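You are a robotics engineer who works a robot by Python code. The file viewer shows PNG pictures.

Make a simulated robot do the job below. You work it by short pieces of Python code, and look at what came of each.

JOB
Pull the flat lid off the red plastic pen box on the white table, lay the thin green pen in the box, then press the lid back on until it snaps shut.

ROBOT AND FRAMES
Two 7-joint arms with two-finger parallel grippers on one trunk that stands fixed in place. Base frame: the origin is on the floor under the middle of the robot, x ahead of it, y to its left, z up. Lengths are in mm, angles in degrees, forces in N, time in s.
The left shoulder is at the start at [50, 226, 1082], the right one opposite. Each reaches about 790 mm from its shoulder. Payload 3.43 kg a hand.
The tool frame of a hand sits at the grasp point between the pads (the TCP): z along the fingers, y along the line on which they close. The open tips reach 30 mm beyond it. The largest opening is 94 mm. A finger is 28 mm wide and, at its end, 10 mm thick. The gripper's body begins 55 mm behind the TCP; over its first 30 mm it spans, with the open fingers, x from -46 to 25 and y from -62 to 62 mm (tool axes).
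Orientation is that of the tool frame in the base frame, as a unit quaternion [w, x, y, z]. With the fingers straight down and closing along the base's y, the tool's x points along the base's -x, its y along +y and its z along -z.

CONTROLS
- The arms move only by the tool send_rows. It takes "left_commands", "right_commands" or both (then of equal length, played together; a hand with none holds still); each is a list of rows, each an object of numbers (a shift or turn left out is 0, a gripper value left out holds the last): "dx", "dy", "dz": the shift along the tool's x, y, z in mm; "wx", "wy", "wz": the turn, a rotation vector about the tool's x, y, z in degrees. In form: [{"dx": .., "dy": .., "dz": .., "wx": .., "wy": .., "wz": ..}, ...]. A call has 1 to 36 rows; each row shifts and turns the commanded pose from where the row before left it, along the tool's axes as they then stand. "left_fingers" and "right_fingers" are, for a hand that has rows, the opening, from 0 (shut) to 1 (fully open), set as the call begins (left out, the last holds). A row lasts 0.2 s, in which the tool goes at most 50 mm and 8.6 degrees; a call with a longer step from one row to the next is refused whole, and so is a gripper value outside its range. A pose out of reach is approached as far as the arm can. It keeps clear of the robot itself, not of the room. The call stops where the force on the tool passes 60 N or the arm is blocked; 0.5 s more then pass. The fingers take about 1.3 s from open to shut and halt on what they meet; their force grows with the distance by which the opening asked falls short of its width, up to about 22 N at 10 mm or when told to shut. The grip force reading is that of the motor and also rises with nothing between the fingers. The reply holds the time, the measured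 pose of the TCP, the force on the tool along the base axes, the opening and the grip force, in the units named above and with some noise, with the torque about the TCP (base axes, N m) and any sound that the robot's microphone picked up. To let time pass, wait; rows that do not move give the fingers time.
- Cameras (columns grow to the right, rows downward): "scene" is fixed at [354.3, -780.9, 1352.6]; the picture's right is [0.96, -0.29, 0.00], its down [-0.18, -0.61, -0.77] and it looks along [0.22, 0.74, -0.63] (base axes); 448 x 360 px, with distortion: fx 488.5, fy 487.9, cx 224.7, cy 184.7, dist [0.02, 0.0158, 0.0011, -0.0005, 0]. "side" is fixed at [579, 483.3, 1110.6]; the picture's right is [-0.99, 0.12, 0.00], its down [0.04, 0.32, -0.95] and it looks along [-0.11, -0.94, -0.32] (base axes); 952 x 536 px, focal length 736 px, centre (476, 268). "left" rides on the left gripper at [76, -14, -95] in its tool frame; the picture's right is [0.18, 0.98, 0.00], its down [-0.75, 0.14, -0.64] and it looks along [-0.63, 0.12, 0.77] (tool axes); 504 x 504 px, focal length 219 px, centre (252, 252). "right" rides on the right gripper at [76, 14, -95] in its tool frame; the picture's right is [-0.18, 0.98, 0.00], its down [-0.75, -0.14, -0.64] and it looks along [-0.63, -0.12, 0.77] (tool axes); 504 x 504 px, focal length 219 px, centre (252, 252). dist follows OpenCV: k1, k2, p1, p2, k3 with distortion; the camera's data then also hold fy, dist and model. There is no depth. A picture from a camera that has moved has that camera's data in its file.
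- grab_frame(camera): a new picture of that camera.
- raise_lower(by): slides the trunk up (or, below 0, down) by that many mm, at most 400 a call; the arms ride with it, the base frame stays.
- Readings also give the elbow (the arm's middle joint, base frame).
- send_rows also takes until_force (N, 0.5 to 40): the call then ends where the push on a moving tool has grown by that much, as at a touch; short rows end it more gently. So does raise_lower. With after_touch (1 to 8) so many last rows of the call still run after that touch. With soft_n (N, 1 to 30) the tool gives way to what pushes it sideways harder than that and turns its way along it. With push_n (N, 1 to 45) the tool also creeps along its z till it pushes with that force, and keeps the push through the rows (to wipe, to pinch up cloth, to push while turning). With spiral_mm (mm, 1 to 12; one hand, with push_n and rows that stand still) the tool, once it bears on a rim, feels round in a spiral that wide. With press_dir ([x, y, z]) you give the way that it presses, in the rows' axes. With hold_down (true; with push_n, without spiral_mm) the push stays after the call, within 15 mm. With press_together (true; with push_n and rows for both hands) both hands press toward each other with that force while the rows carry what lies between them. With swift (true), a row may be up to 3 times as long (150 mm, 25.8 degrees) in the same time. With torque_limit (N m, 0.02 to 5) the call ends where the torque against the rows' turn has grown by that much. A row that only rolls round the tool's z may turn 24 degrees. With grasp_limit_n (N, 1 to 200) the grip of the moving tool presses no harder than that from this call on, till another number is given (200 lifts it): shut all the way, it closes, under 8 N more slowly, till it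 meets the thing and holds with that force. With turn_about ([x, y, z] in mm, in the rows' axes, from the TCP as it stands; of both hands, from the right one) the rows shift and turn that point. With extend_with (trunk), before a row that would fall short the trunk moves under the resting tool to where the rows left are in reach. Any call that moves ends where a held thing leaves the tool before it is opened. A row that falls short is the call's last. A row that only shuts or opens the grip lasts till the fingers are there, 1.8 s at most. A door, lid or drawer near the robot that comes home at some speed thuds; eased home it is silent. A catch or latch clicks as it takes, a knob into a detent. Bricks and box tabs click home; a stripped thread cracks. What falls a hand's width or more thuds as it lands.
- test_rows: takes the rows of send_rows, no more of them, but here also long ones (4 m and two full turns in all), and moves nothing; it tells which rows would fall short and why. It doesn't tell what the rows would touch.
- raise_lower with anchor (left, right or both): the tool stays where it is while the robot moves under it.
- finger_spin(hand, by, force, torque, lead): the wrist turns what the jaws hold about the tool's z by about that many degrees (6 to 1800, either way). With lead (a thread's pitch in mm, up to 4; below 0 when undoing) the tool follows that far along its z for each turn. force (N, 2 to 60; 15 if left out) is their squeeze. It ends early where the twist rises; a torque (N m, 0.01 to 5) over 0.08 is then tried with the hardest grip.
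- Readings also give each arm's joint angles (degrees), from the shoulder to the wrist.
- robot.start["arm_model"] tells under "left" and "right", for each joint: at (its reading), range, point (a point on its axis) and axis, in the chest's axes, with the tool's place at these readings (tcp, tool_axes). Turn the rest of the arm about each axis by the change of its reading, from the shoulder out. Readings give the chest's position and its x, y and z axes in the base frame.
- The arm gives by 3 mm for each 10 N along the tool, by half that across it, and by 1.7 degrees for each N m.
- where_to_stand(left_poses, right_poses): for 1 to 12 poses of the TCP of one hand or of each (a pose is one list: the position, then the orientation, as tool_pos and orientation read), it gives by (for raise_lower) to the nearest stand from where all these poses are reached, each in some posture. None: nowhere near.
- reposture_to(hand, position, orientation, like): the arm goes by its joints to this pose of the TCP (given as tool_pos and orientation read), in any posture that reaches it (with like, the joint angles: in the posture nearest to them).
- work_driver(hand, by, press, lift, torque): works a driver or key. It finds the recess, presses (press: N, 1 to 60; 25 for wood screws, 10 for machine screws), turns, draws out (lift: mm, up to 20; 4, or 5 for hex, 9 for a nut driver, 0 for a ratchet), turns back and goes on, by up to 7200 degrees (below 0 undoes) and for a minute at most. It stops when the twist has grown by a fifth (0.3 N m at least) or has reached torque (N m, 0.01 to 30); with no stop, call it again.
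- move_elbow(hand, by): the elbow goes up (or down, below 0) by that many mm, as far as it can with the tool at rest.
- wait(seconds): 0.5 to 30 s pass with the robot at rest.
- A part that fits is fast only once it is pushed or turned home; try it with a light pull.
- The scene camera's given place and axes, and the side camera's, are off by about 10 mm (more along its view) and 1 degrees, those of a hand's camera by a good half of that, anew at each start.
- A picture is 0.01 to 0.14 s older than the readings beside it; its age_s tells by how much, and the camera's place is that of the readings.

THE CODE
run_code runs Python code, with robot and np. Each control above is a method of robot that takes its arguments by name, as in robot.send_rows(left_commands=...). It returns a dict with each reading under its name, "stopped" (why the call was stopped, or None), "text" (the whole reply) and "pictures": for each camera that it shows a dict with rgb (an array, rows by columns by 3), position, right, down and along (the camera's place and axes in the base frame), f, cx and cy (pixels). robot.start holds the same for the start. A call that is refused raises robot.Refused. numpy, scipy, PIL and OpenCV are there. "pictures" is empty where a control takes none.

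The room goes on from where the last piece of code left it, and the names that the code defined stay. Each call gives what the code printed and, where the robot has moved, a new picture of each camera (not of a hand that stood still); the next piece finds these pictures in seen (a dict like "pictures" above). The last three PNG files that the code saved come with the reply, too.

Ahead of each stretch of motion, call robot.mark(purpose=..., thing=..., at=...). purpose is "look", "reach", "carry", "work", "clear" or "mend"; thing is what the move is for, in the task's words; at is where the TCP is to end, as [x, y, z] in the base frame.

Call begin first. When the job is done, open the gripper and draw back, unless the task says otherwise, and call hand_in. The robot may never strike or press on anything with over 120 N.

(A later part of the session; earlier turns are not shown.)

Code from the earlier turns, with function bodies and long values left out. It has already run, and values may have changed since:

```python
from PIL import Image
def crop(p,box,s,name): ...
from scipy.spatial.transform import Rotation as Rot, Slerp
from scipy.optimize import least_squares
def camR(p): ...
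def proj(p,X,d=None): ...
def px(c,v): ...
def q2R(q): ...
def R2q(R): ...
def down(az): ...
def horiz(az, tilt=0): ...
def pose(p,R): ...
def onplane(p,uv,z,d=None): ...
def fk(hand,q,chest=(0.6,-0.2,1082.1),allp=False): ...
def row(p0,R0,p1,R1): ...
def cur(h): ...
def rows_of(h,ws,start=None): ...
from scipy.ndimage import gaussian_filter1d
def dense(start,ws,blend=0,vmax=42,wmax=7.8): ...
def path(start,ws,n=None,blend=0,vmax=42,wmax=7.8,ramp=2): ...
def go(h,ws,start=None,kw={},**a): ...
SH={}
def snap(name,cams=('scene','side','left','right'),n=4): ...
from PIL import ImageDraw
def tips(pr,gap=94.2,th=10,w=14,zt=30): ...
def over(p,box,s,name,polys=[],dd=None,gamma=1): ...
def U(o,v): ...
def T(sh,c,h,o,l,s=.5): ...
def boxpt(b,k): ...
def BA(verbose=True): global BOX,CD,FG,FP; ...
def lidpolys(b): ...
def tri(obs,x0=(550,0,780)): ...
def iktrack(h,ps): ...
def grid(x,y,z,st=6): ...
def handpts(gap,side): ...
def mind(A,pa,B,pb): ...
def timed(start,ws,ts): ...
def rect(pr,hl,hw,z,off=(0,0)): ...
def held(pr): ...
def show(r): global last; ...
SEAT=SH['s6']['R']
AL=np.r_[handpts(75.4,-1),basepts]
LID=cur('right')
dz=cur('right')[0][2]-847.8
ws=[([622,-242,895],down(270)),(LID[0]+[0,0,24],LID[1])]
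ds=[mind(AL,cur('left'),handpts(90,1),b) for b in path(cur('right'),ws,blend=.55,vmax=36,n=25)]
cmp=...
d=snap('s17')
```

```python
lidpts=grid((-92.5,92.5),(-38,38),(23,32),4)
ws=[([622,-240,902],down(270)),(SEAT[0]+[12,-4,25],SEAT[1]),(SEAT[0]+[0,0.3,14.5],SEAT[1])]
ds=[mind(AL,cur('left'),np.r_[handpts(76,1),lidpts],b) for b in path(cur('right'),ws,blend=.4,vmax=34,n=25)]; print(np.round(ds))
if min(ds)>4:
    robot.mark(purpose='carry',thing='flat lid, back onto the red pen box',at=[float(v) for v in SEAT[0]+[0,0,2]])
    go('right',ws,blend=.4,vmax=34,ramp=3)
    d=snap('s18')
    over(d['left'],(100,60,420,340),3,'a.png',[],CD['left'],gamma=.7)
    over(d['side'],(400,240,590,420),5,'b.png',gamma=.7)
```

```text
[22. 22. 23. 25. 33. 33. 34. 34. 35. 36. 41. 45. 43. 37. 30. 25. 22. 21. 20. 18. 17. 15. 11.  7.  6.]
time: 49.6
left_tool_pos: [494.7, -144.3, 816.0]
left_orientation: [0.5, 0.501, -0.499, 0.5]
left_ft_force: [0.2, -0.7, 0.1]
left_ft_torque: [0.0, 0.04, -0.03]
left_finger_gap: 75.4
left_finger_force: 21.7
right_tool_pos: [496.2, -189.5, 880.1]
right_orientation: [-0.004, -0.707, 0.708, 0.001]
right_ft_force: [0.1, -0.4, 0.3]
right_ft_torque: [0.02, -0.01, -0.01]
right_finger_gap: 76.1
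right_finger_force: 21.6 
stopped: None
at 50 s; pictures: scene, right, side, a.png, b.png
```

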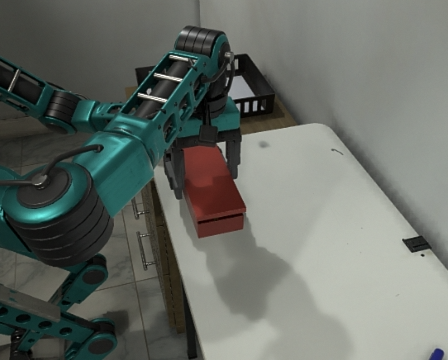

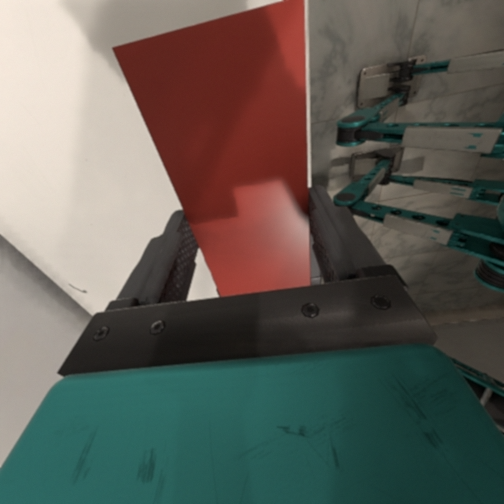

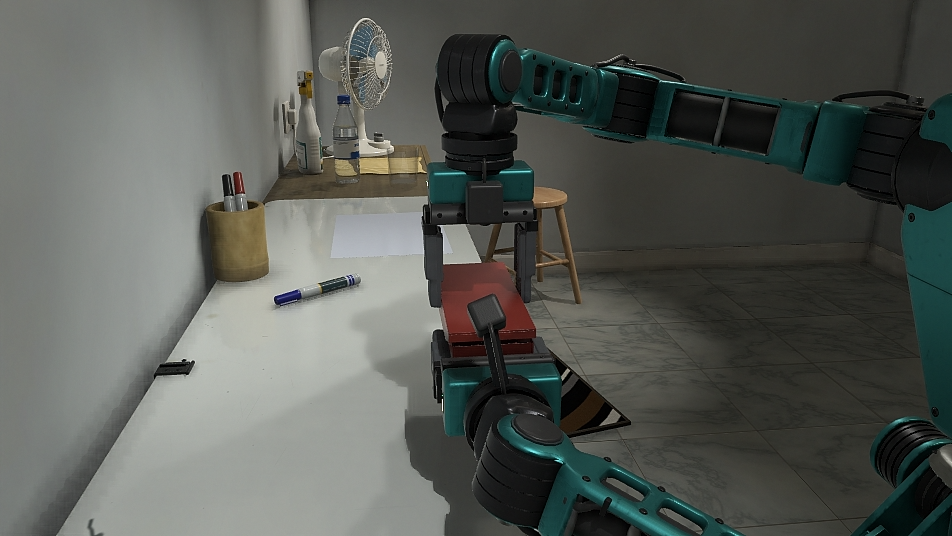

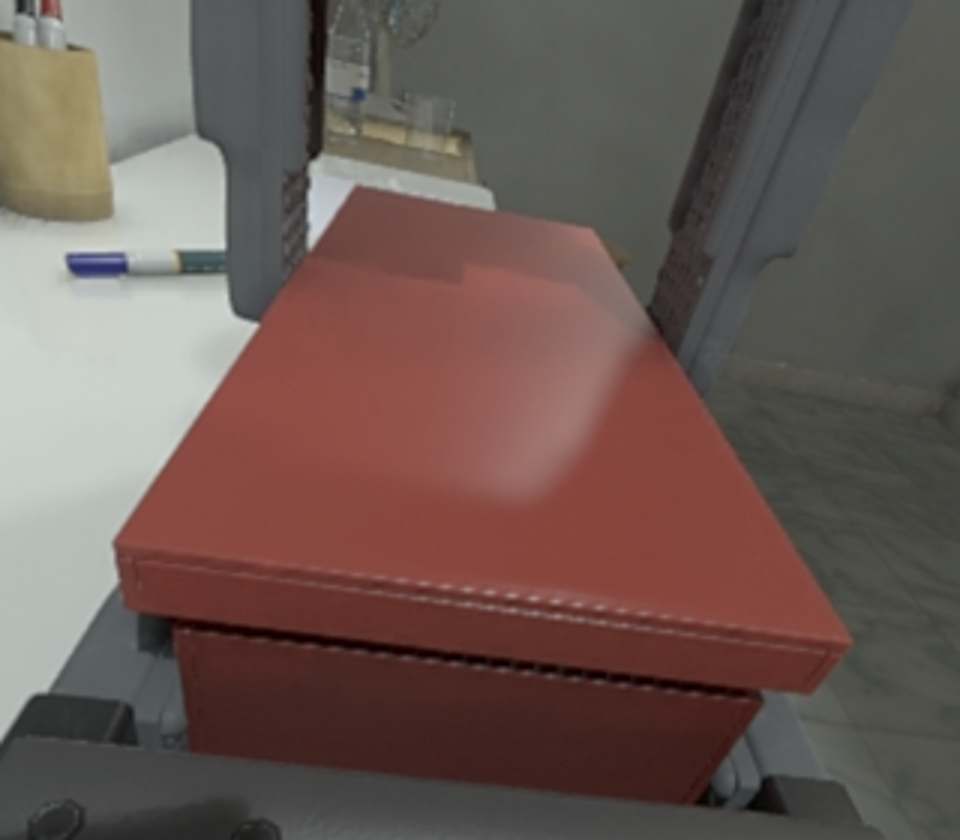

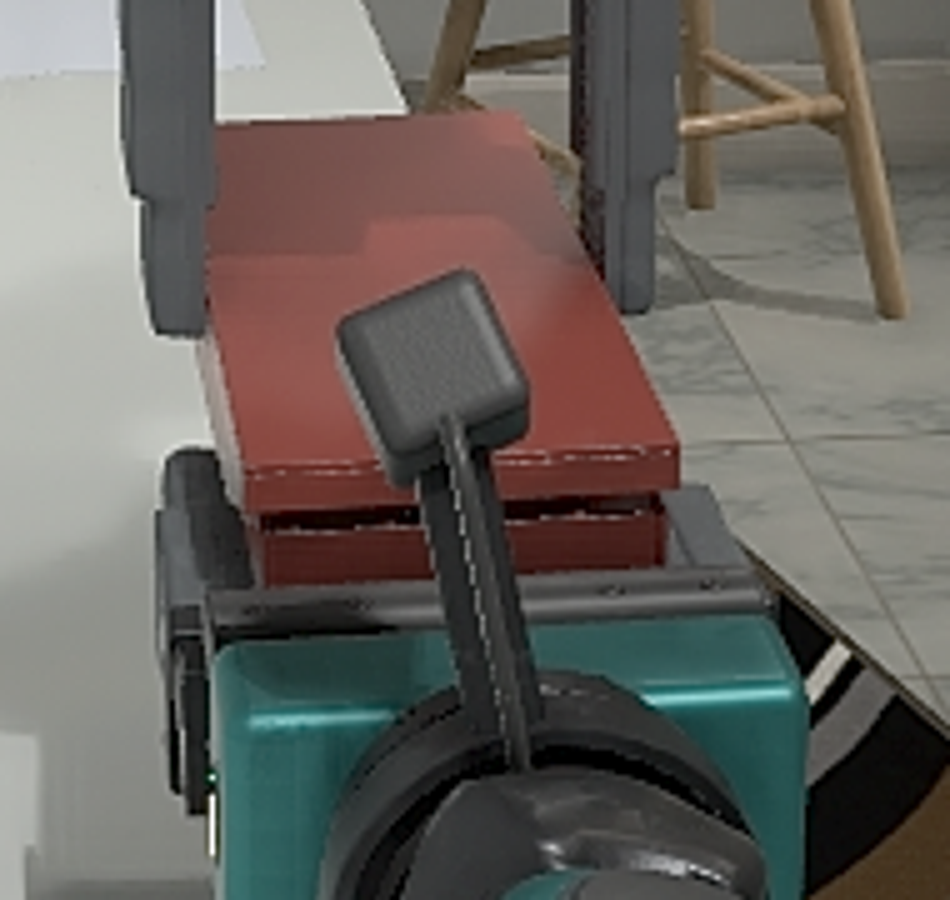

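```python
from scipy.ndimage import map_coordinates
def edgepts(p,dd,X0,X1,t0,t1,w=3.5,n=14):
    im=p['rgb'].astype(float); out=[]
    a,b=proj(p,[X0,X1],dd); t=(b-a)/np.linalg.norm(b-a); nn=np.array([-t[1],t[0]]); s=np.arange(-w-2,w+2.01,.1)
    for f in np.linspace(t0,t1,n):
        c=proj(p,X0+(X1-X0)*f,dd)[0]; pr=0
        for o in (-1.5,-.75,0,.75,1.5):
            uv=c+o*t+s[:,None]*nn; pr=pr+np.array([map_coordinates(im[...,k],[uv[:,1]-.5,uv[:,0]-.5],order=1,mode='nearest') for k in range(3)])
        g=np.linalg.norm(gaussian_filter1d(pr,6,axis=1,order=1),axis=0); g[np.abs(s)>w]=0
        out.append(c+s[g.argmax()]*nn)
    return np.array(out)
LP=np.array([[a*92.2,b*38.2,0] for a,b in ((1,1),(1,-1),(-1,-1),(-1,1))]+[[a*92.2,b*38.2,8.4] for a,b in ((1,1),(1,-1),(-1,-1),(-1,1))]) # A B C D top, skirt
def lidX(pr,x): return pr[0]+x[:3]+pr[1].apply([0,0,21.2])+(Rot.from_rotvec(np.radians(x[3:]))*pr[1]).apply(LP)
def ld(p,dd,X0,X1,pts):
    a,b=proj(p,[X0,X1],dd); t=(b-a)/np.linalg.norm(b-a); return (pts-a)@np.array([-t[1],t[0]])
# left camera calibration from hand-picked lid corners at four known poses
o=(60,60,3)
LC={'s4':{0:(735,163),1:(486,115),2:(204,321),3:(1122,477),6:(223,423),7:(1062,553)},
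    's5':{0:(703,278),1:(475,238),2:(258,628),3:(916,707),6:(268,681),7:(884,751)},
    's6':{0:(704,277),1:(476,237),2:(262,626),3:(918,707),6:(272,681),7:(886,752)},
    's7':{0:(721,203),1:(479,157),2:(223,442),3:(1020,565),6:(238,522),7:(974,628)}}
f=lambda dd:np.r_[np.concatenate([(proj(SH[s]['left'],lidX(SH[s]['R'],np.zeros(6))[k],dd)[0]-U(o,v))/.4 for s in LC for k,v in LC[s].items()]),dd/[5,5,7,.6,.6,.6]]
r=least_squares(f,CD['left']); CD['left']=r.x; print(r.x,np.sqrt(np.mean(r.fun**2)))
E=[('left',0,1,.45,.92),('left',1,2,.05,.3),('left',1,2,.65,.97),('left',0,3,.62,.97),('left',0,3,.05,.3),('left',6,7,.15,.85),
   ('side',0,1,.08,.8),('side',0,3,.03,.2),('side',0,3,.65,.95),('scene',1,2,.03,.35)]
def fitlid(s,x0):
    x=np.array(x0,float)
    for w in (4,2,1.5):
        X=lidX(SEAT,x); D=[(c,i,j,edgepts(SH[s][c],CD[c],X[i],X[j],a,b,w)) for c,i,j,a,b in E]
        def f(x): X=lidX(SEAT,x); return np.concatenate([ld(SH[s][c],CD[c],X[i],X[j],pts)-BIAS.get(k,0) for k,(c,i,j,pts) in enumerate(D)])
        r=least_squares(f,x,loss='soft_l1',f_scale=.2); x=r.x
    return x,r.fun.reshape(len(E),-1)
BIAS={}
X=lidX(SEAT,np.zeros(6))
for k,(c,i,j,a,b) in enumerate(E):
    e=ld(SH['s6'][c],CD[c],X[i],X[j],edgepts(SH['s6'][c],CD[c],X[i],X[j],a,b,2.5)); BIAS[k]=np.median(e); print(c,i,j,np.median(e).round(2),e.std().round(2))
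def prop(s):
    p,R=SH[s]['R']; return np.r_[p+R.apply([0,0,21.2])-SEAT[0]-SEAT[1].apply([0,0,21.2]),np.degrees((R*SEAT[1].inv()).as_rotvec())]
for s,dz in (('s6',0),('s7',0),('s18',-2)):
    x,e=fitlid(s,prop(s)+[0,0,dz,0,0,0]); print(s,'vision',x,'arm',prop(s),np.median(e,axis=1))
```

```text
[ 3.28 -4.83 -3.46  0.72 -1.06  0.45] 4.536806073798077
left 0 1 -0.4 0.07
left 1 2 -0.1 0.08
left 1 2 -0.1 1.56
left 0 3 0.7 0.19
left 0 3 0.3 0.08
left 6 7 2.5 0.0
side 0 1 -0.4 0.17
side 0 3 -0.3 0.13
side 0 3 -1.05 0.92
scene 1 2 -0.2 0.06
s6 vision [ 0. -0. -0.  0.  0.  0.] arm [ 0. -0. -0.  0.  0.  0.] [ 0.    0.   -0.5   0.    0.   -1.1   0.    0.    0.55  0.  ]
s7 vision [ 0.87 -0.94 21.54 -0.17  0.38  0.02] arm [ 0.99  0.33 21.4   0.08 -0.24 -0.  ] [ 0.41 -0.08 -0.09 -0.11  0.01  0.01 -0.32  0.14  0.76 -0.03]
s18 vision [ 0.76  0.53 13.43 -1.    0.42  0.09] arm [ 1.01  2.25 14.   -0.41  0.24 -0.08] [-0.07 -0.05 -0.01 -0.17  0.12  0.01  0.07 -0.14  0.72  0.1 ]
at 50 s; pictures: none, as the robot has not moved
```

```python
def mkLP(g): return np.array([[a*g[0]+g[3],b*g[1],z+g[4]] for z in (0,g[2]) for a,b in ((1,1),(1,-1),(-1,-1),(-1,1))])
def f(v):
    global LP
    LP=mkLP(v[6:])
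    return np.r_[np.concatenate([(proj(SH[s]['left'],lidX(SH[s]['R'],np.zeros(6))[k],v[:6])[0]-U(o,u))/.4 for s in LC for k,u in LC[s].items()]),v[:6]/[6,6,8,.8,.8,.8],(v[6:]-[92.2,38.4,8.4,0,0])/[1,1,1,.5,.5]]
r=least_squares(f,np.r_[CD['left'],92.2,38.4,8.4,0,0]); f(r.x); CD['left']=r.x[:6]; print(r.x,np.sqrt(np.mean(r.fun**2))); print((r.fun[:48]*.4).reshape(4,12))
for s in ('s4','s5','s6','s7','s18'): print(s,SH[s]['left']['position'],SH[s]['left']['along'].round(4).tolist(),SH[s]['left']['right'].round(4).tolist())
```

```text
[ 3.88 -7.09  2.12  0.72 -1.26  0.5  88.97 36.1   8.11  0.01  0.01] 3.2184500677069616
[[ 0.36  1.41  0.98  0.63  0.62  2.2   3.97  1.33  0.61  2.96  2.84  2.13]
 [-1.36  0.39  0.63  0.14  0.89 -0.76 -1.18 -0.45  0.75 -0.92 -1.19 -0.8 ]
 [-1.12  0.28  0.83  0.15  0.74 -0.02 -1.21 -0.57  0.58 -0.95 -1.22 -1.31]
 [-1.22  0.31  0.38 -0.06 -2.6  -1.29 -1.13 -1.96 -2.43 -1.2  -1.36 -2.07]]
s4 [509.4 -47.5 892.4] [-0.1204, -0.7682, -0.6287] [-0.9826, 0.0022, 0.1856]
s5 [509.5 -47.4 892.4] [-0.1203, -0.7681, -0.6289] [-0.9827, 0.002, 0.1855]
s6 [509.5 -47.2 892.3] [-0.12, -0.7683, -0.6286] [-0.9825, 0.0011, 0.1863]
s7 [509.4 -47.2 892.2] [-0.12, -0.7679, -0.6292] [-0.9825, 0.0008, 0.1864]
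s18 [509.3 -47.3 892.4] [-0.1201, -0.7679, -0.6292] [-0.9825, 0.001, 0.1863]
at 50 s; pictures: none, as the robot has not moved
```

```python
LP=mkLP([92.2,38.4,8.4,0,0])
LC['s18']={k:(u+120,v) for k,(u,v) in {0:(593,228),1:(357,184),2:(113,540),3:(852,640),6:(124,609),7:(812,693)}.items()}
PL=SH['s6']['left']
r=least_squares(lambda dd:np.concatenate([proj(PL,lidX(SEAT,np.zeros(6))[k],dd)[0]-U(o,u) for k,u in LC['s6'].items()]),np.zeros(6)); CD['left']=r.x; print(r.x,r.fun)
X0={}
for s in LC:
    r=least_squares(lambda x:np.concatenate([proj(PL,lidX(SEAT,x)[k],CD['left'])[0]-U(o,u) for k,u in LC[s].items()]),np.zeros(6)); X0[s]=r.x; print(s,r.x,'arm',prop(s),np.abs(r.fun).max().round(2))
def tiles(items,name,h=10,s=16,cols=4):
    W=Image.new('RGB',(cols*2*h*s,((len(items)-1)//cols+1)*2*h*s))
    for i,(p,uv) in enumerate(items):
        x,y=int(round(uv[0]))-h,int(round(uv[1]))-h
        im=Image.fromarray((255*(p['rgb']/255.)**.6).astype(np.uint8)).crop((x,y,x+2*h,y+2*h)).resize((2*h*s,2*h*s),Image.BICUBIC); D=ImageDraw.Draw(im); a,b=(uv[0]-x)*s,(uv[1]-y)*s
        D.ellipse([a-2,b-2,a+2,b+2],fill=(255,255,0)); W.paste(im,((i%cols)*2*h*s,(i//cols)*2*h*s))
    W.save(name)
tiles([(SH[s]['left'],U(o,LC[s][k])) for s in ('s6','s18') for k in (2,3,6,7)]+[(SH[s]['left'],U(o,LC[s][k])) for k in (0,1) for s in ('s6','s18')],'a.png')
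cmp(SH['s6']['left'],SH['s18']['left'],(130,220,390,340),5,'b.png')
ims=[Image.fromarray((255*(SH[s]['scene']['rgb']/255.)**.6).astype(np.uint8)).crop((185,195,255,245)).resize((700,500),Image.BICUBIC) for s in ('s6','s18')]
W=Image.new('RGB',(700,1000)); [W.paste(im,(0,i*500)) for i,im in enumerate(ims)]; W.save('c.png')
```

```text
[ 3.58 -6.29 -4.17  0.37 -1.22  0.42] [-0.05  0.35  0.15 -0.22 -0.01  0.72  0.06  0.46 -0.15 -0.63  0.07 -0.7 ]
s4 [-0.47  1.42 33.66  0.14 -0.34  0.16] arm [-1.31  2.63 32.1   0.08 -0.24 -0.  ] 0.86
s5 [ 0.38  0.11 -0.14  0.1   0.21 -0.03] arm [ 0.26 -0.04 -0.1   0.16 -0.16 -0.  ] 0.42
s6 [-0.  0. -0.  0. -0. -0.] arm [ 0. -0. -0.  0.  0.  0.] 0.72
s7 [ 0.66 -0.3  22.27  0.   -0.47  0.09] arm [ 0.99  0.33 21.4   0.08 -0.24 -0.  ] 0.71
s18 [ 1.    1.07 13.83 -0.82 -0.06  0.13] arm [ 1.01  2.25 14.   -0.41  0.24 -0.08] 1.0
at 50 s; pictures: a.png, b.png, c.png
```

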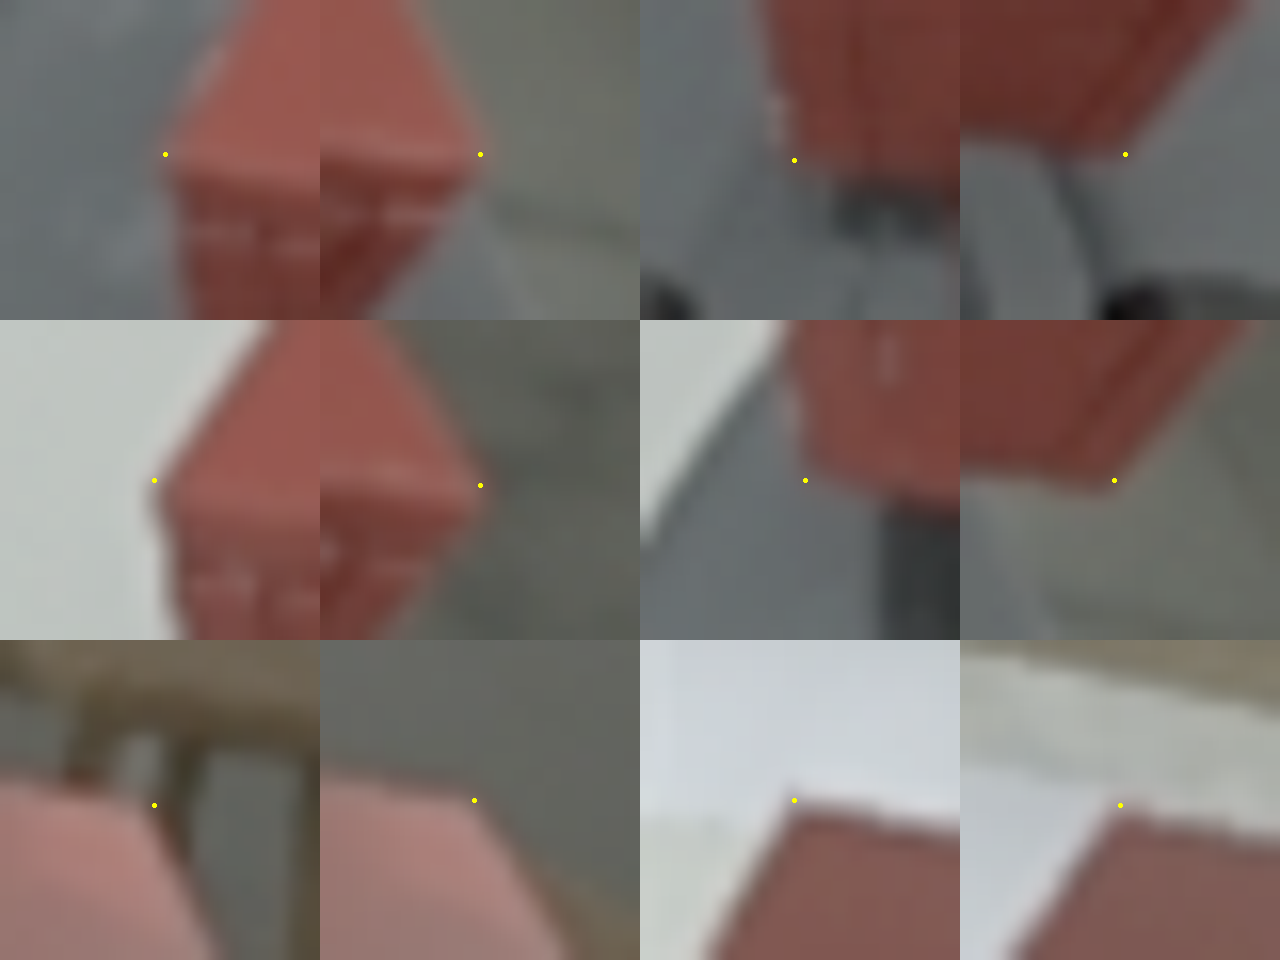

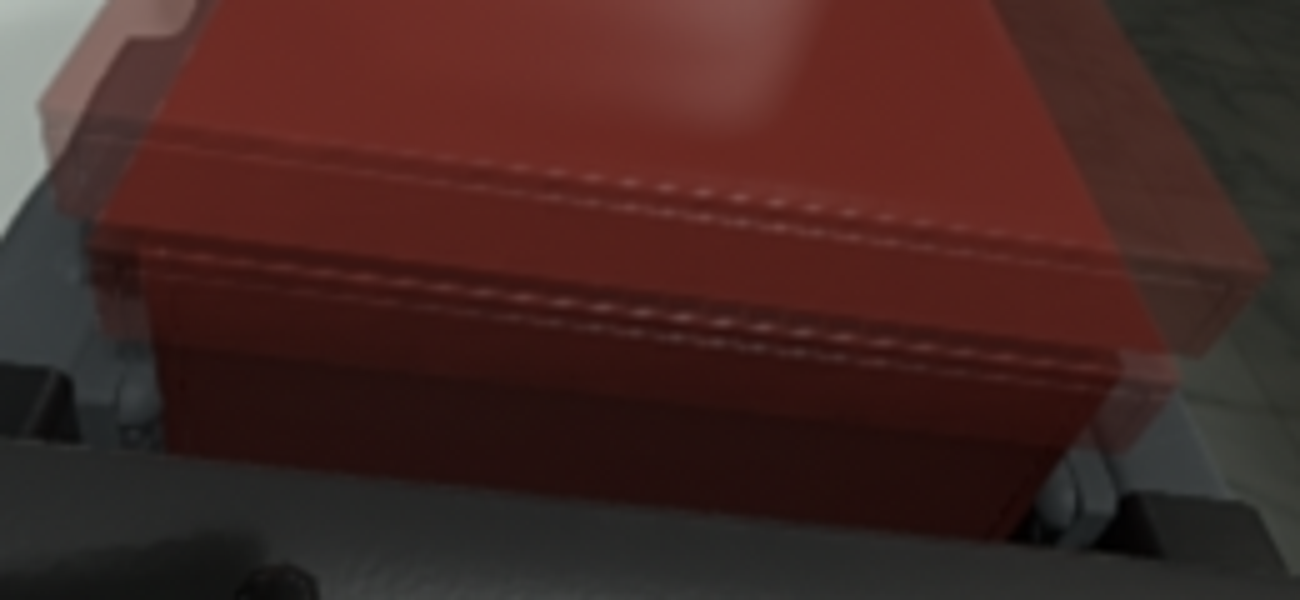

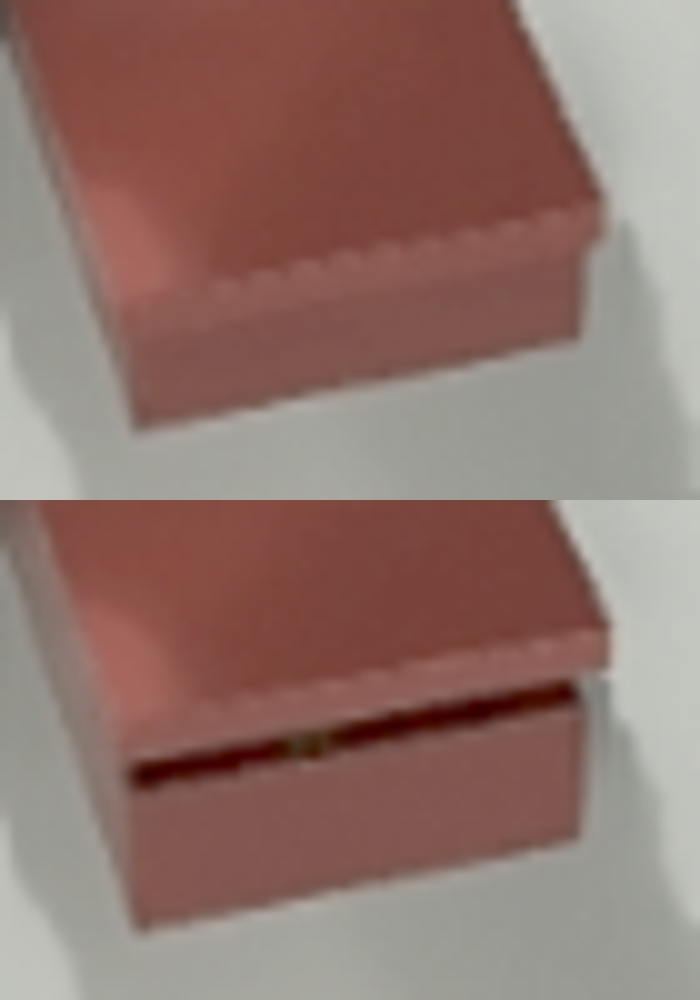

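```python
def corr(dp,dw):
    p,R=cur('right'); c=p+R.apply([0,0,23]); R1=Rot.from_rotvec(np.radians(dw))*R
    return (c+dp-R1.apply([0,0,23]),R1)
go('right',[corr([-.9,-1.5,-4.6],[.7,-.1,0])],n=2)
d=snap('s19')
from scipy.optimize import minimize
def track(s,ref,x0):
    out={}; A=SH[ref]['left']['rgb'].astype(float); Bm=SH[s]['left']['rgb'].astype(float)
    ch=lambda I:(I[...,0]-(I[...,1]+I[...,2])/2)
    A,Bm=ch(A),ch(Bm); g=np.mgrid[-5:6,-5:6].reshape(2,-1).T
    for k,u in LC[ref].items():
        u0=U(o,u); a=map_coordinates(A,[u0[1]+g[:,0]-.5,u0[0]+g[:,1]-.5],order=1); v0=proj(PL,lidX(SEAT,x0)[k],CD['left'])[0]
        cost=lambda v:-np.corrcoef(a,map_coordinates(Bm,[v[1]+g[:,0]-.5,v[0]+g[:,1]-.5],order=1))[0,1]
        v0=min((v0+[i,j] for i in range(-4,5) for j in range(-4,5)),key=cost)
        r=minimize(cost,v0,method='Nelder-Mead',options=dict(initial_simplex=[v0,v0+[.5,0],v0+[0,.5]])); out[k]=r.x
    r=least_squares(lambda x:np.concatenate([proj(PL,lidX(SEAT,x)[k],CD['left'])[0]-u for k,u in out.items()]),x0)
    return r.x,out,np.abs(r.fun).max()
for s in ('s7','s18','s19'):
    x,uv,e=track(s,'s6',prop(s)+([0,-1,-.3,-.3,0,0] if s!='s7' else [0,-.6,.9,0,0,0])); print(s,x,'arm',prop(s),e)
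over(d['left'],(100,60,420,340),3,'a.png',[],CD['left'],gamma=.7)
```

```text
time: 50.3
left_tool_pos: [494.7, -144.3, 815.9]
left_orientation: [0.501, 0.501, -0.499, 0.499]
left_ft_force: [-0.6, -0.1, 0.1]
left_ft_torque: [0.03, 0.01, 0.0]
left_finger_gap: 75.4
left_finger_force: 21.8
right_tool_pos: [495.7, -192.6, 876.8]
right_orientation: [0.005, -0.706, 0.708, 0.005]
right_ft_force: [0.5, 0.1, -0.6]
right_ft_torque: [-0.02, -0.02, 0.0]
right_finger_gap: 76.1
right_finger_force: 21.8 
stopped: None
s7 [ 0.35 -0.34 22.35 -0.19 -0.37 -0.15] arm [ 0.99  0.33 21.4   0.08 -0.24 -0.  ] 0.48307122332846575
s18 [ 0.64  1.08 13.72 -0.89  0.06 -0.08] arm [ 1.01  2.25 14.   -0.41  0.24 -0.08] 0.3853860452583717
s19 [-0.99 -1.52  8.76  0.14 -0.18 -0.11] arm [ 0.66 -0.46 10.7   0.65 -0.16 -0.16] 0.5121565802647297
at 50 s; pictures: scene, right, left, side, a.png
```

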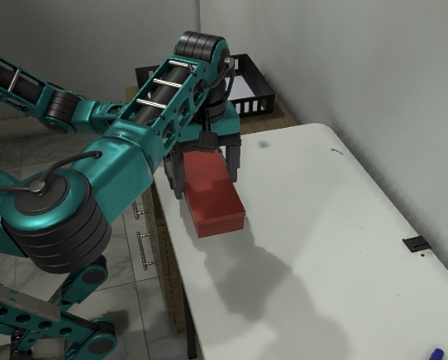

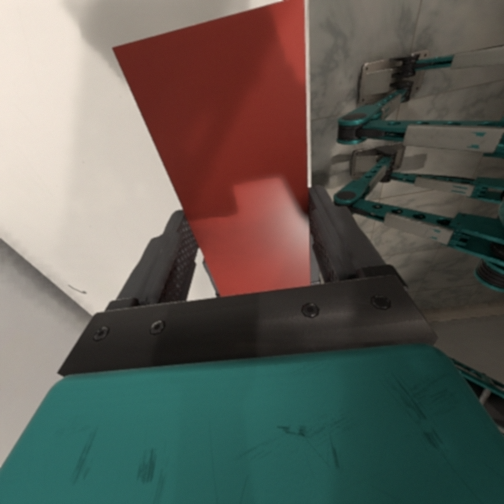

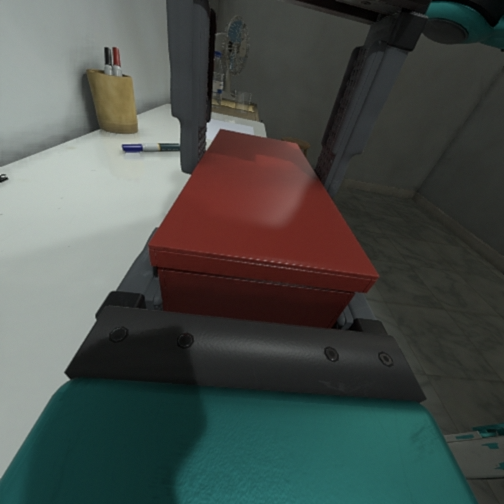

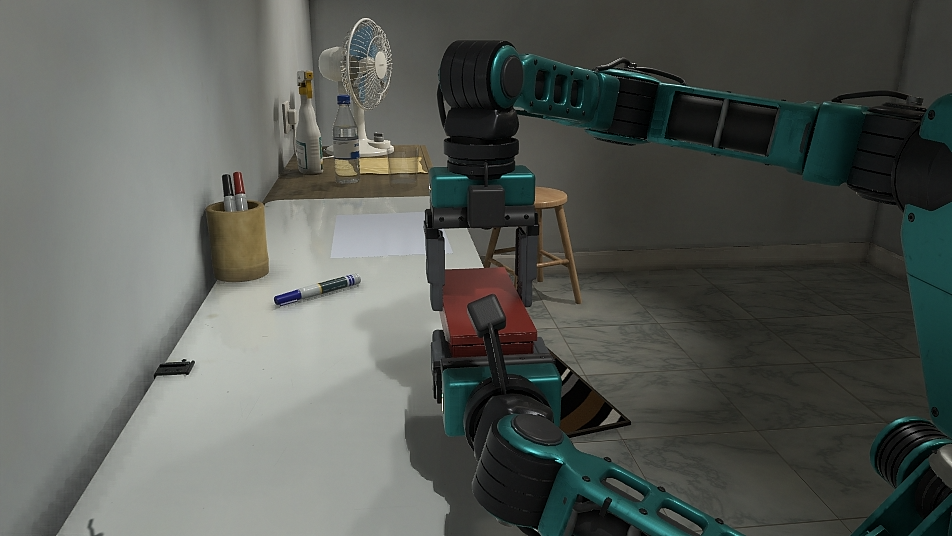

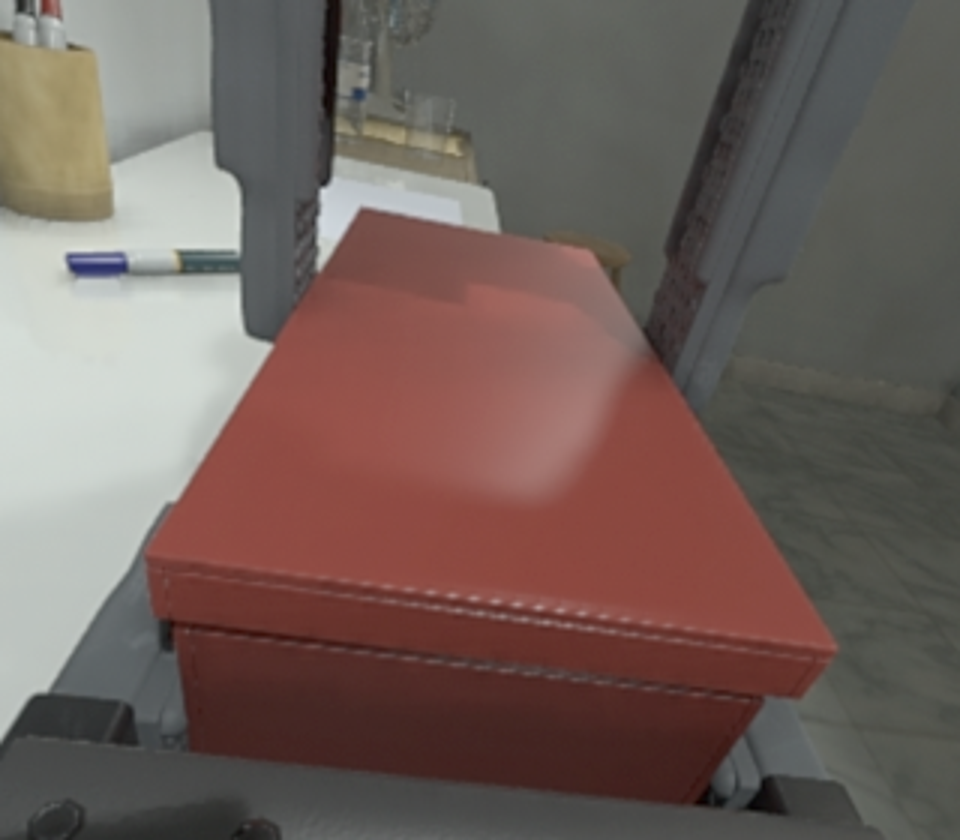

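```python
go('right',[corr([.8,1.1,-1.2],[-.1,0.05,0.05])],n=1)
d=snap('s20')
x,uv,e=track('s20','s6',np.array([0,0,7.5,0,0,0.])); print(x,'arm',prop('s20'),e)
over(d['left'],(100,60,420,340),3,'a.png',[],CD['left'],gamma=.7)
```

```text
time: 50.8
left_tool_pos: [494.8, -144.3, 815.9]
left_orientation: [0.501, 0.5, -0.499, 0.499]
left_ft_force: [-0.6, -0.5, -0.9]
left_ft_torque: [0.04, -0.03, -0.01]
left_finger_gap: 75.4
left_finger_force: 21.8
right_tool_pos: [495.6, -193.0, 874.0]
right_orientation: [0.004, -0.706, 0.708, 0.006]
right_ft_force: [0.0, -0.2, -0.2]
right_ft_torque: [-0.01, 0.03, -0.02]
right_finger_gap: 76.1
right_finger_force: 21.6 
stopped: None
[ 0.52 -0.81  7.69  0.15 -0.12 -0.04] arm [ 0.5  -0.86  7.9   0.65  0.   -0.16] 0.4011806818318746
at 51 s; pictures: scene, left, side, a.png
```

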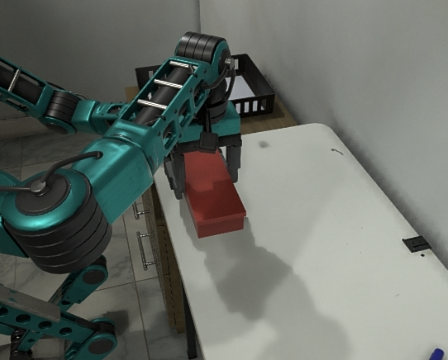

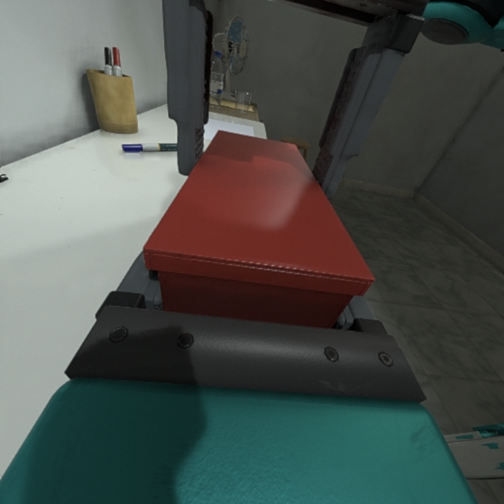

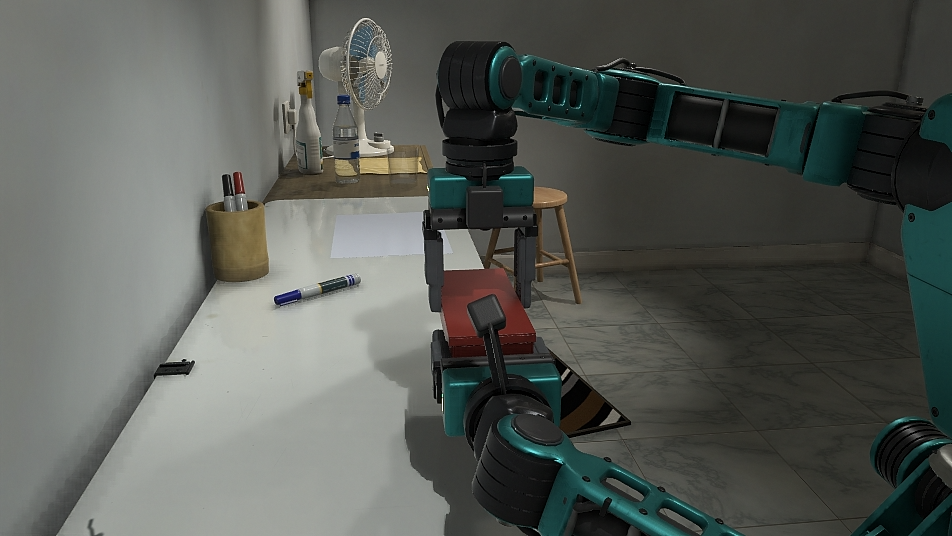

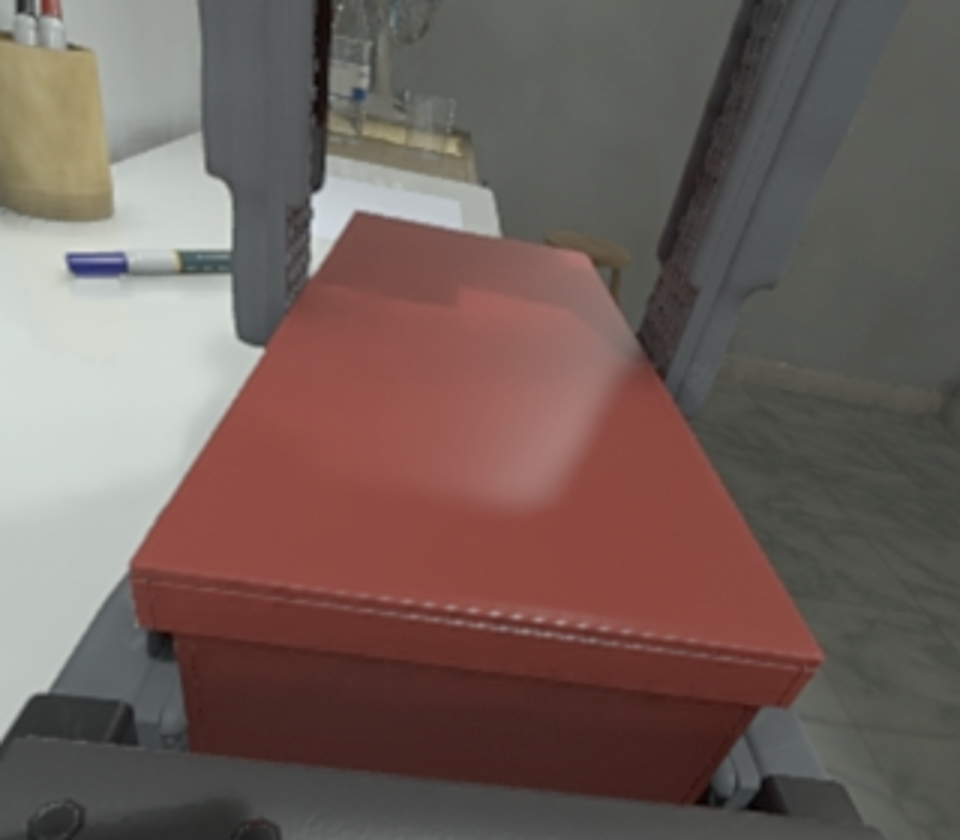

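```python
robot.mark(purpose='work',thing='press the flat lid onto the red pen box',at=[495.3,-192.4,865])
ws=[corr([-.3,.5,-z],[0,0,0]) for z in (.4,1.5,3,4.5,6,7.5,9)]
show(robot.send_rows(right_commands=rows_of('right',ws),until_force=4))
d=snap('s21')
x,uv,e=track('s21','s6',prop('s21')*[0,0,1,0,0,0]); print(x,'arm',prop('s21'),e)
over(d['left'],(100,60,420,340),3,'a.png',[],CD['left'],gamma=.7)
cmp(SH['s6']['left'],d['left'],(130,120,390,340),4,'b.png')
```

```text
time: 52.4
left_tool_pos: [495.2, -142.6, 814.7]
left_orientation: [-0.5, -0.5, 0.501, -0.499]
left_ft_force: [0.0, 0.2, -2.9]
left_ft_torque: [0.11, -0.03, -0.02]
left_finger_gap: 75.4
left_finger_force: 21.6
right_tool_pos: [495.3, -192.1, 867.1]
right_orientation: [0.005, -0.707, 0.708, 0.006]
right_ft_force: [0.2, -0.5, 1.4]
right_ft_torque: [0.03, 0.04, 0.04]
right_finger_gap: 76.1
right_finger_force: 22.2 
stopped: None
[0.29 0.36 1.12 0.01 0.05 0.01] arm [ 0.23  0.07  1.    0.73 -0.08 -0.08] 0.6239760399311081
at 52 s; pictures: scene, right, left, side, a.png, b.png
```

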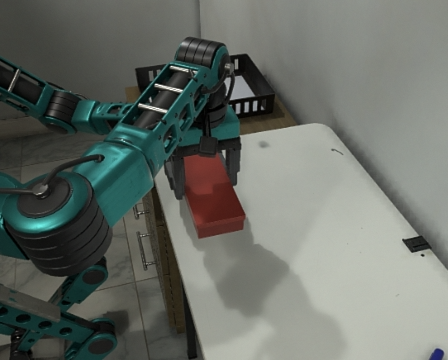

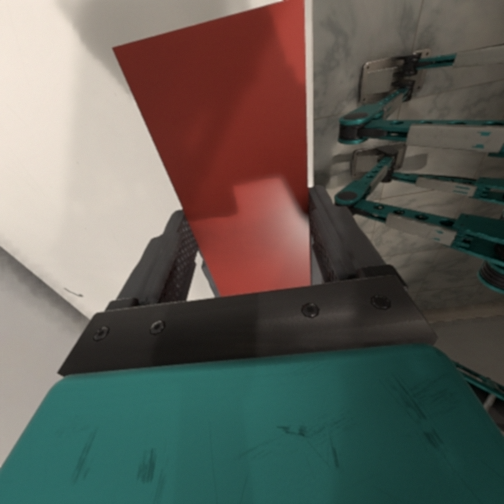

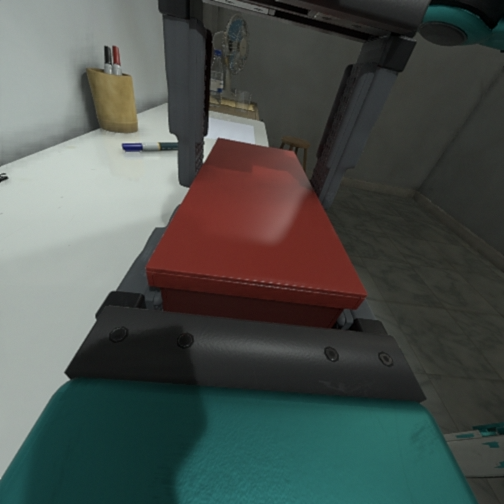

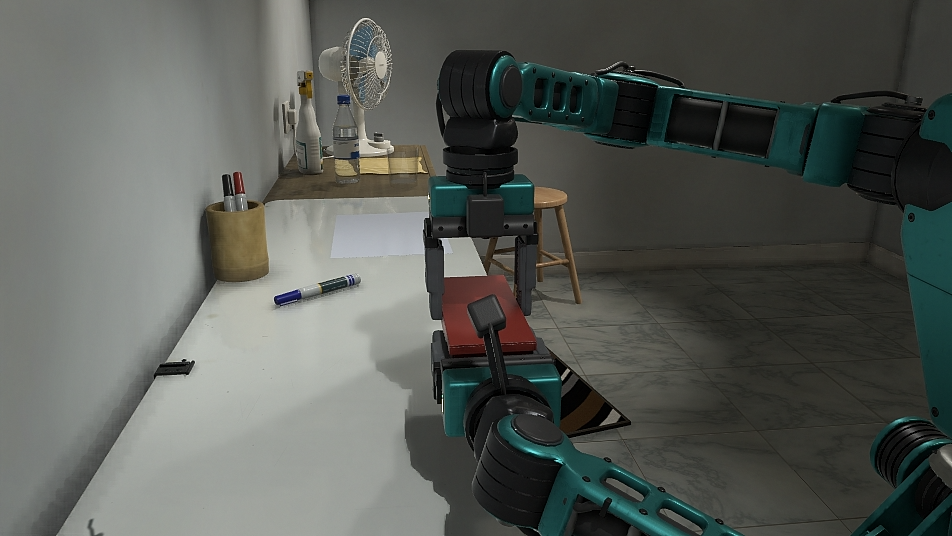

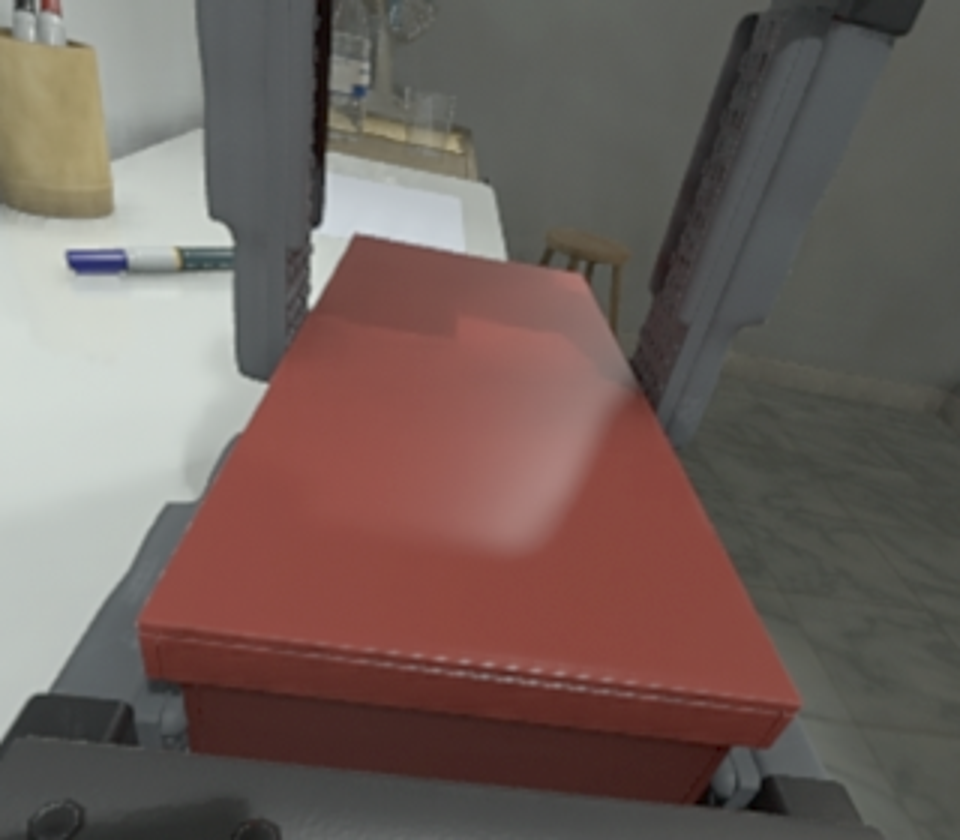

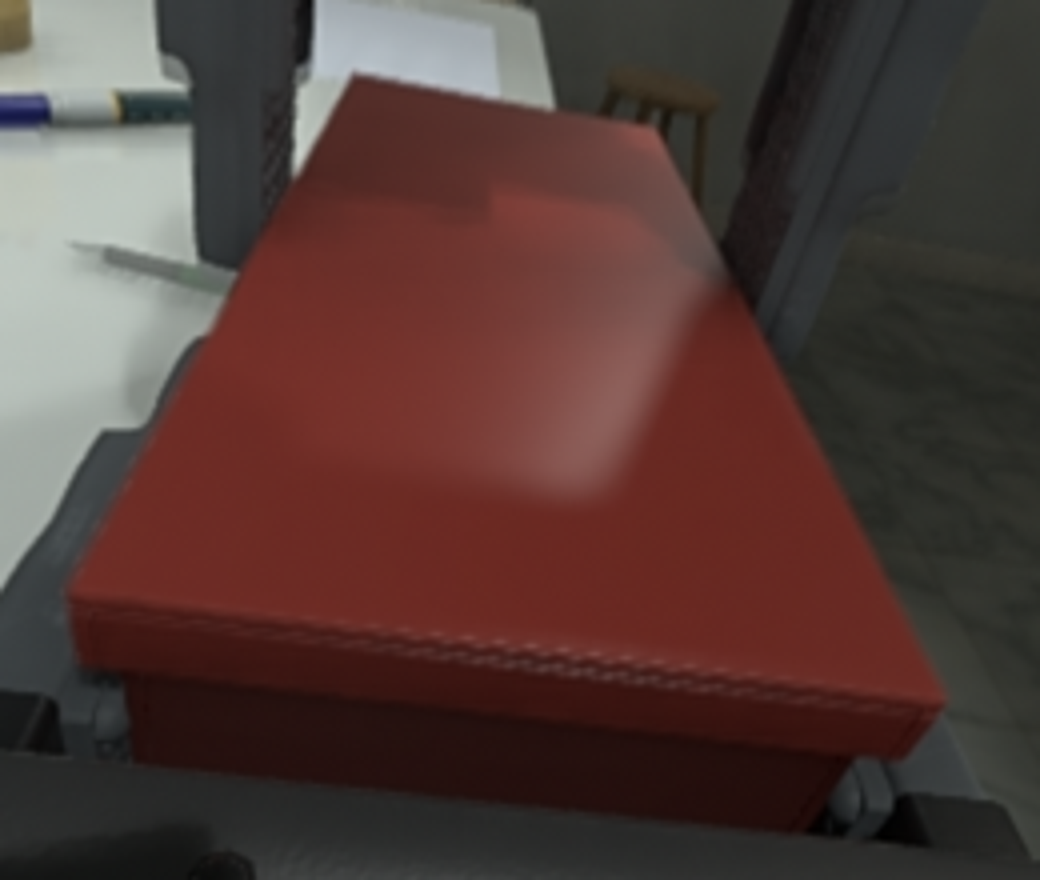

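```python
ws=[corr([0,0,-z],[0,0,0]) for z in np.arange(1,6.1,1)]
show(robot.send_rows(right_commands=rows_of('right',ws),until_force=11))
d=snap('s22')
x,uv,e=track('s22','s6',np.zeros(6)); print(x,'arm',prop('s22'),e)
cmp(SH['s6']['left'],d['left'],(130,120,390,340),4,'b.png')
```

```text
time: 53.9
left_tool_pos: [496.3, -142.1, 812.2]
left_orientation: [0.499, 0.502, -0.501, 0.498]
left_ft_force: [0.8, 2.5, -11.7]
left_ft_torque: [0.2, -0.06, -0.01]
left_finger_gap: 75.4
left_finger_force: 21.7
right_tool_pos: [494.9, -190.8, 864.5]
right_orientation: [0.005, -0.707, 0.707, 0.009]
right_ft_force: [-1.2, -1.6, 10.8]
right_ft_torque: [0.28, 0.07, 0.04]
right_finger_gap: 76.1
right_finger_force: 22.1 
stopped: None
[0.39 0.3  0.67 0.08 0.01 0.02] arm [-0.26  1.46 -1.6   0.97  0.16 -0.  ] 0.7453908126137208
at 54 s; pictures: scene, left, side, b.png
```

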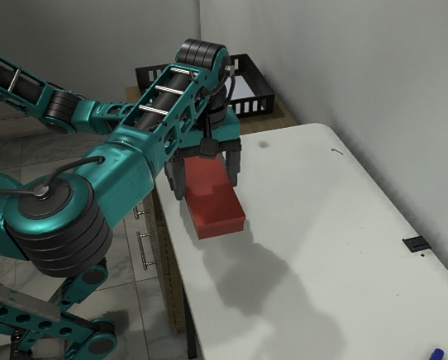

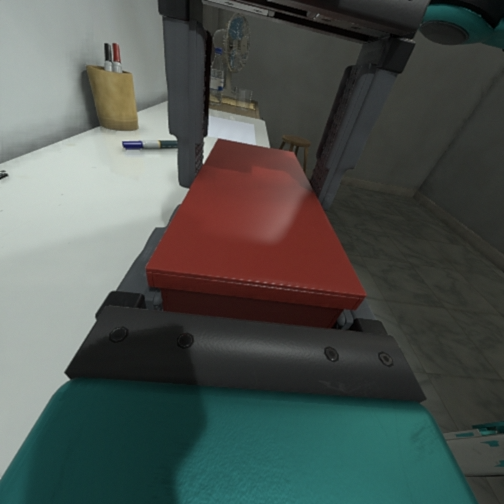

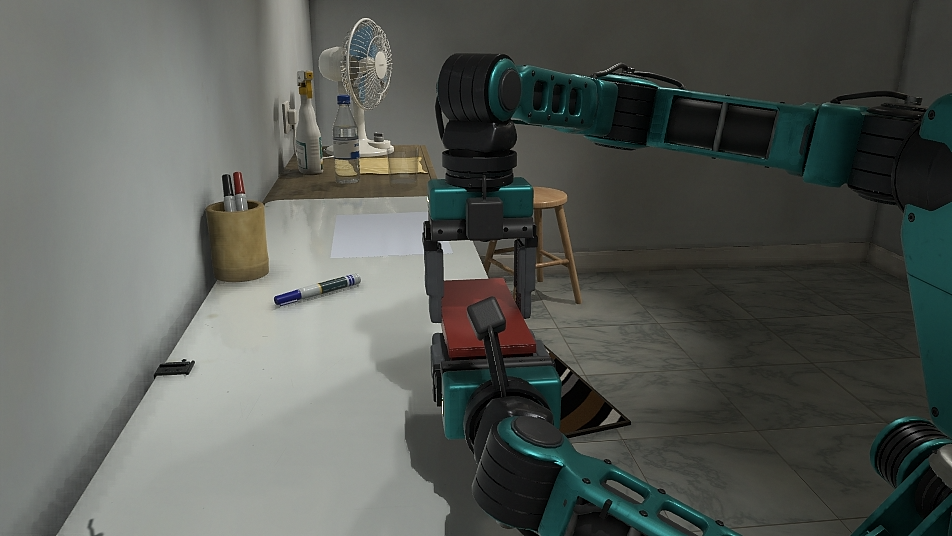

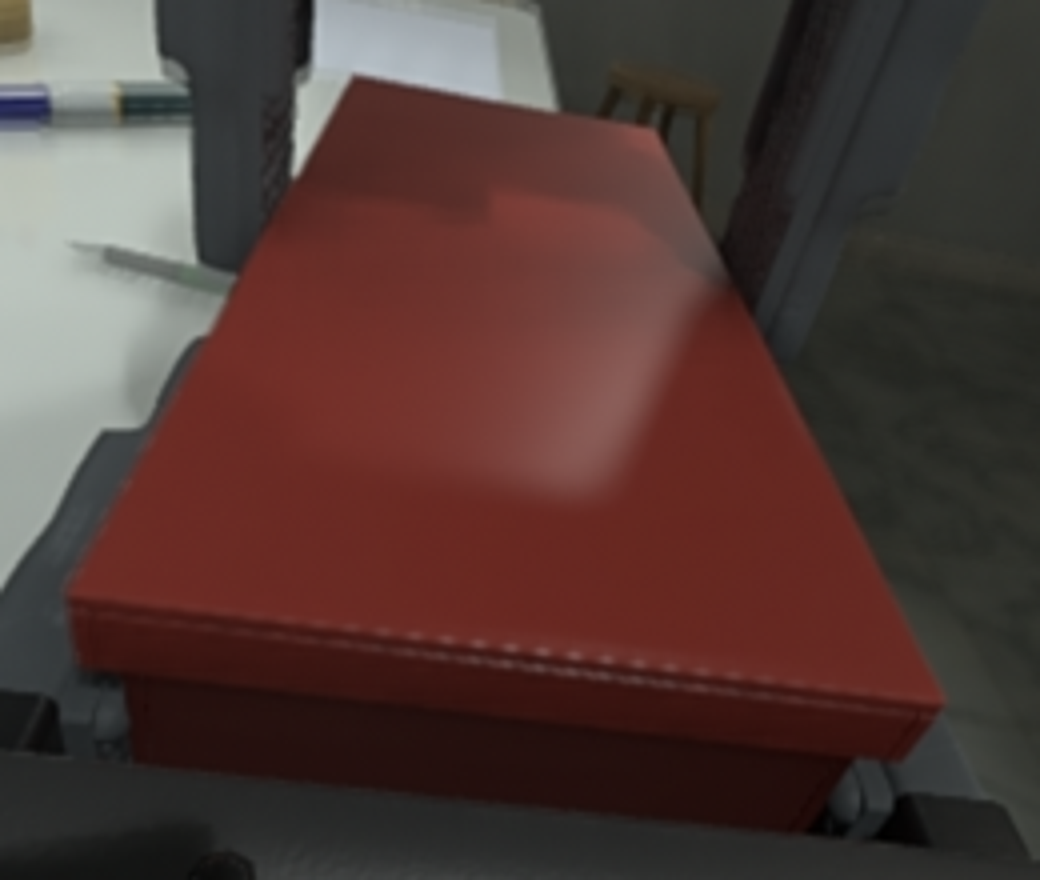

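```python
ws=[corr([0,0,-z],[.1*z,0,0]) for z in np.arange(1,4.1,1)]
show(robot.send_rows(right_commands=rows_of('right',ws),until_force=10))
d=snap('s23')
x,uv,e=track('s23','s6',np.zeros(6)); print(x,'arm',prop('s23'),e)
cmp(SH['s6']['left'],d['left'],(130,120,390,340),4,'b.png')
```

```text
time: 55.2
left_tool_pos: [495.4, -142.1, 813.3]
left_orientation: [-0.499, -0.501, 0.501, -0.499]
left_ft_force: [1.5, 0.9, -11.8]
left_ft_torque: [0.18, -0.07, -0.03]
left_finger_gap: 75.6
left_finger_force: 22.2
right_tool_pos: [494.4, -191.0, 858.7]
right_orientation: [0.009, -0.707, 0.707, 0.011]
right_ft_force: [-0.1, -1.2, 11.0]
right_ft_torque: [0.31, 0.07, 0.07]
right_finger_gap: 75.9
right_finger_force: 22.0 
stopped: None
[ 1.15 -0.1  -1.3   1.32 -1.73  0.94] arm [-0.7   1.44 -7.39  1.46 -0.   -0.  ] 3.2241077807832994
at 55 s; pictures: scene, right, left, side, b.png
```

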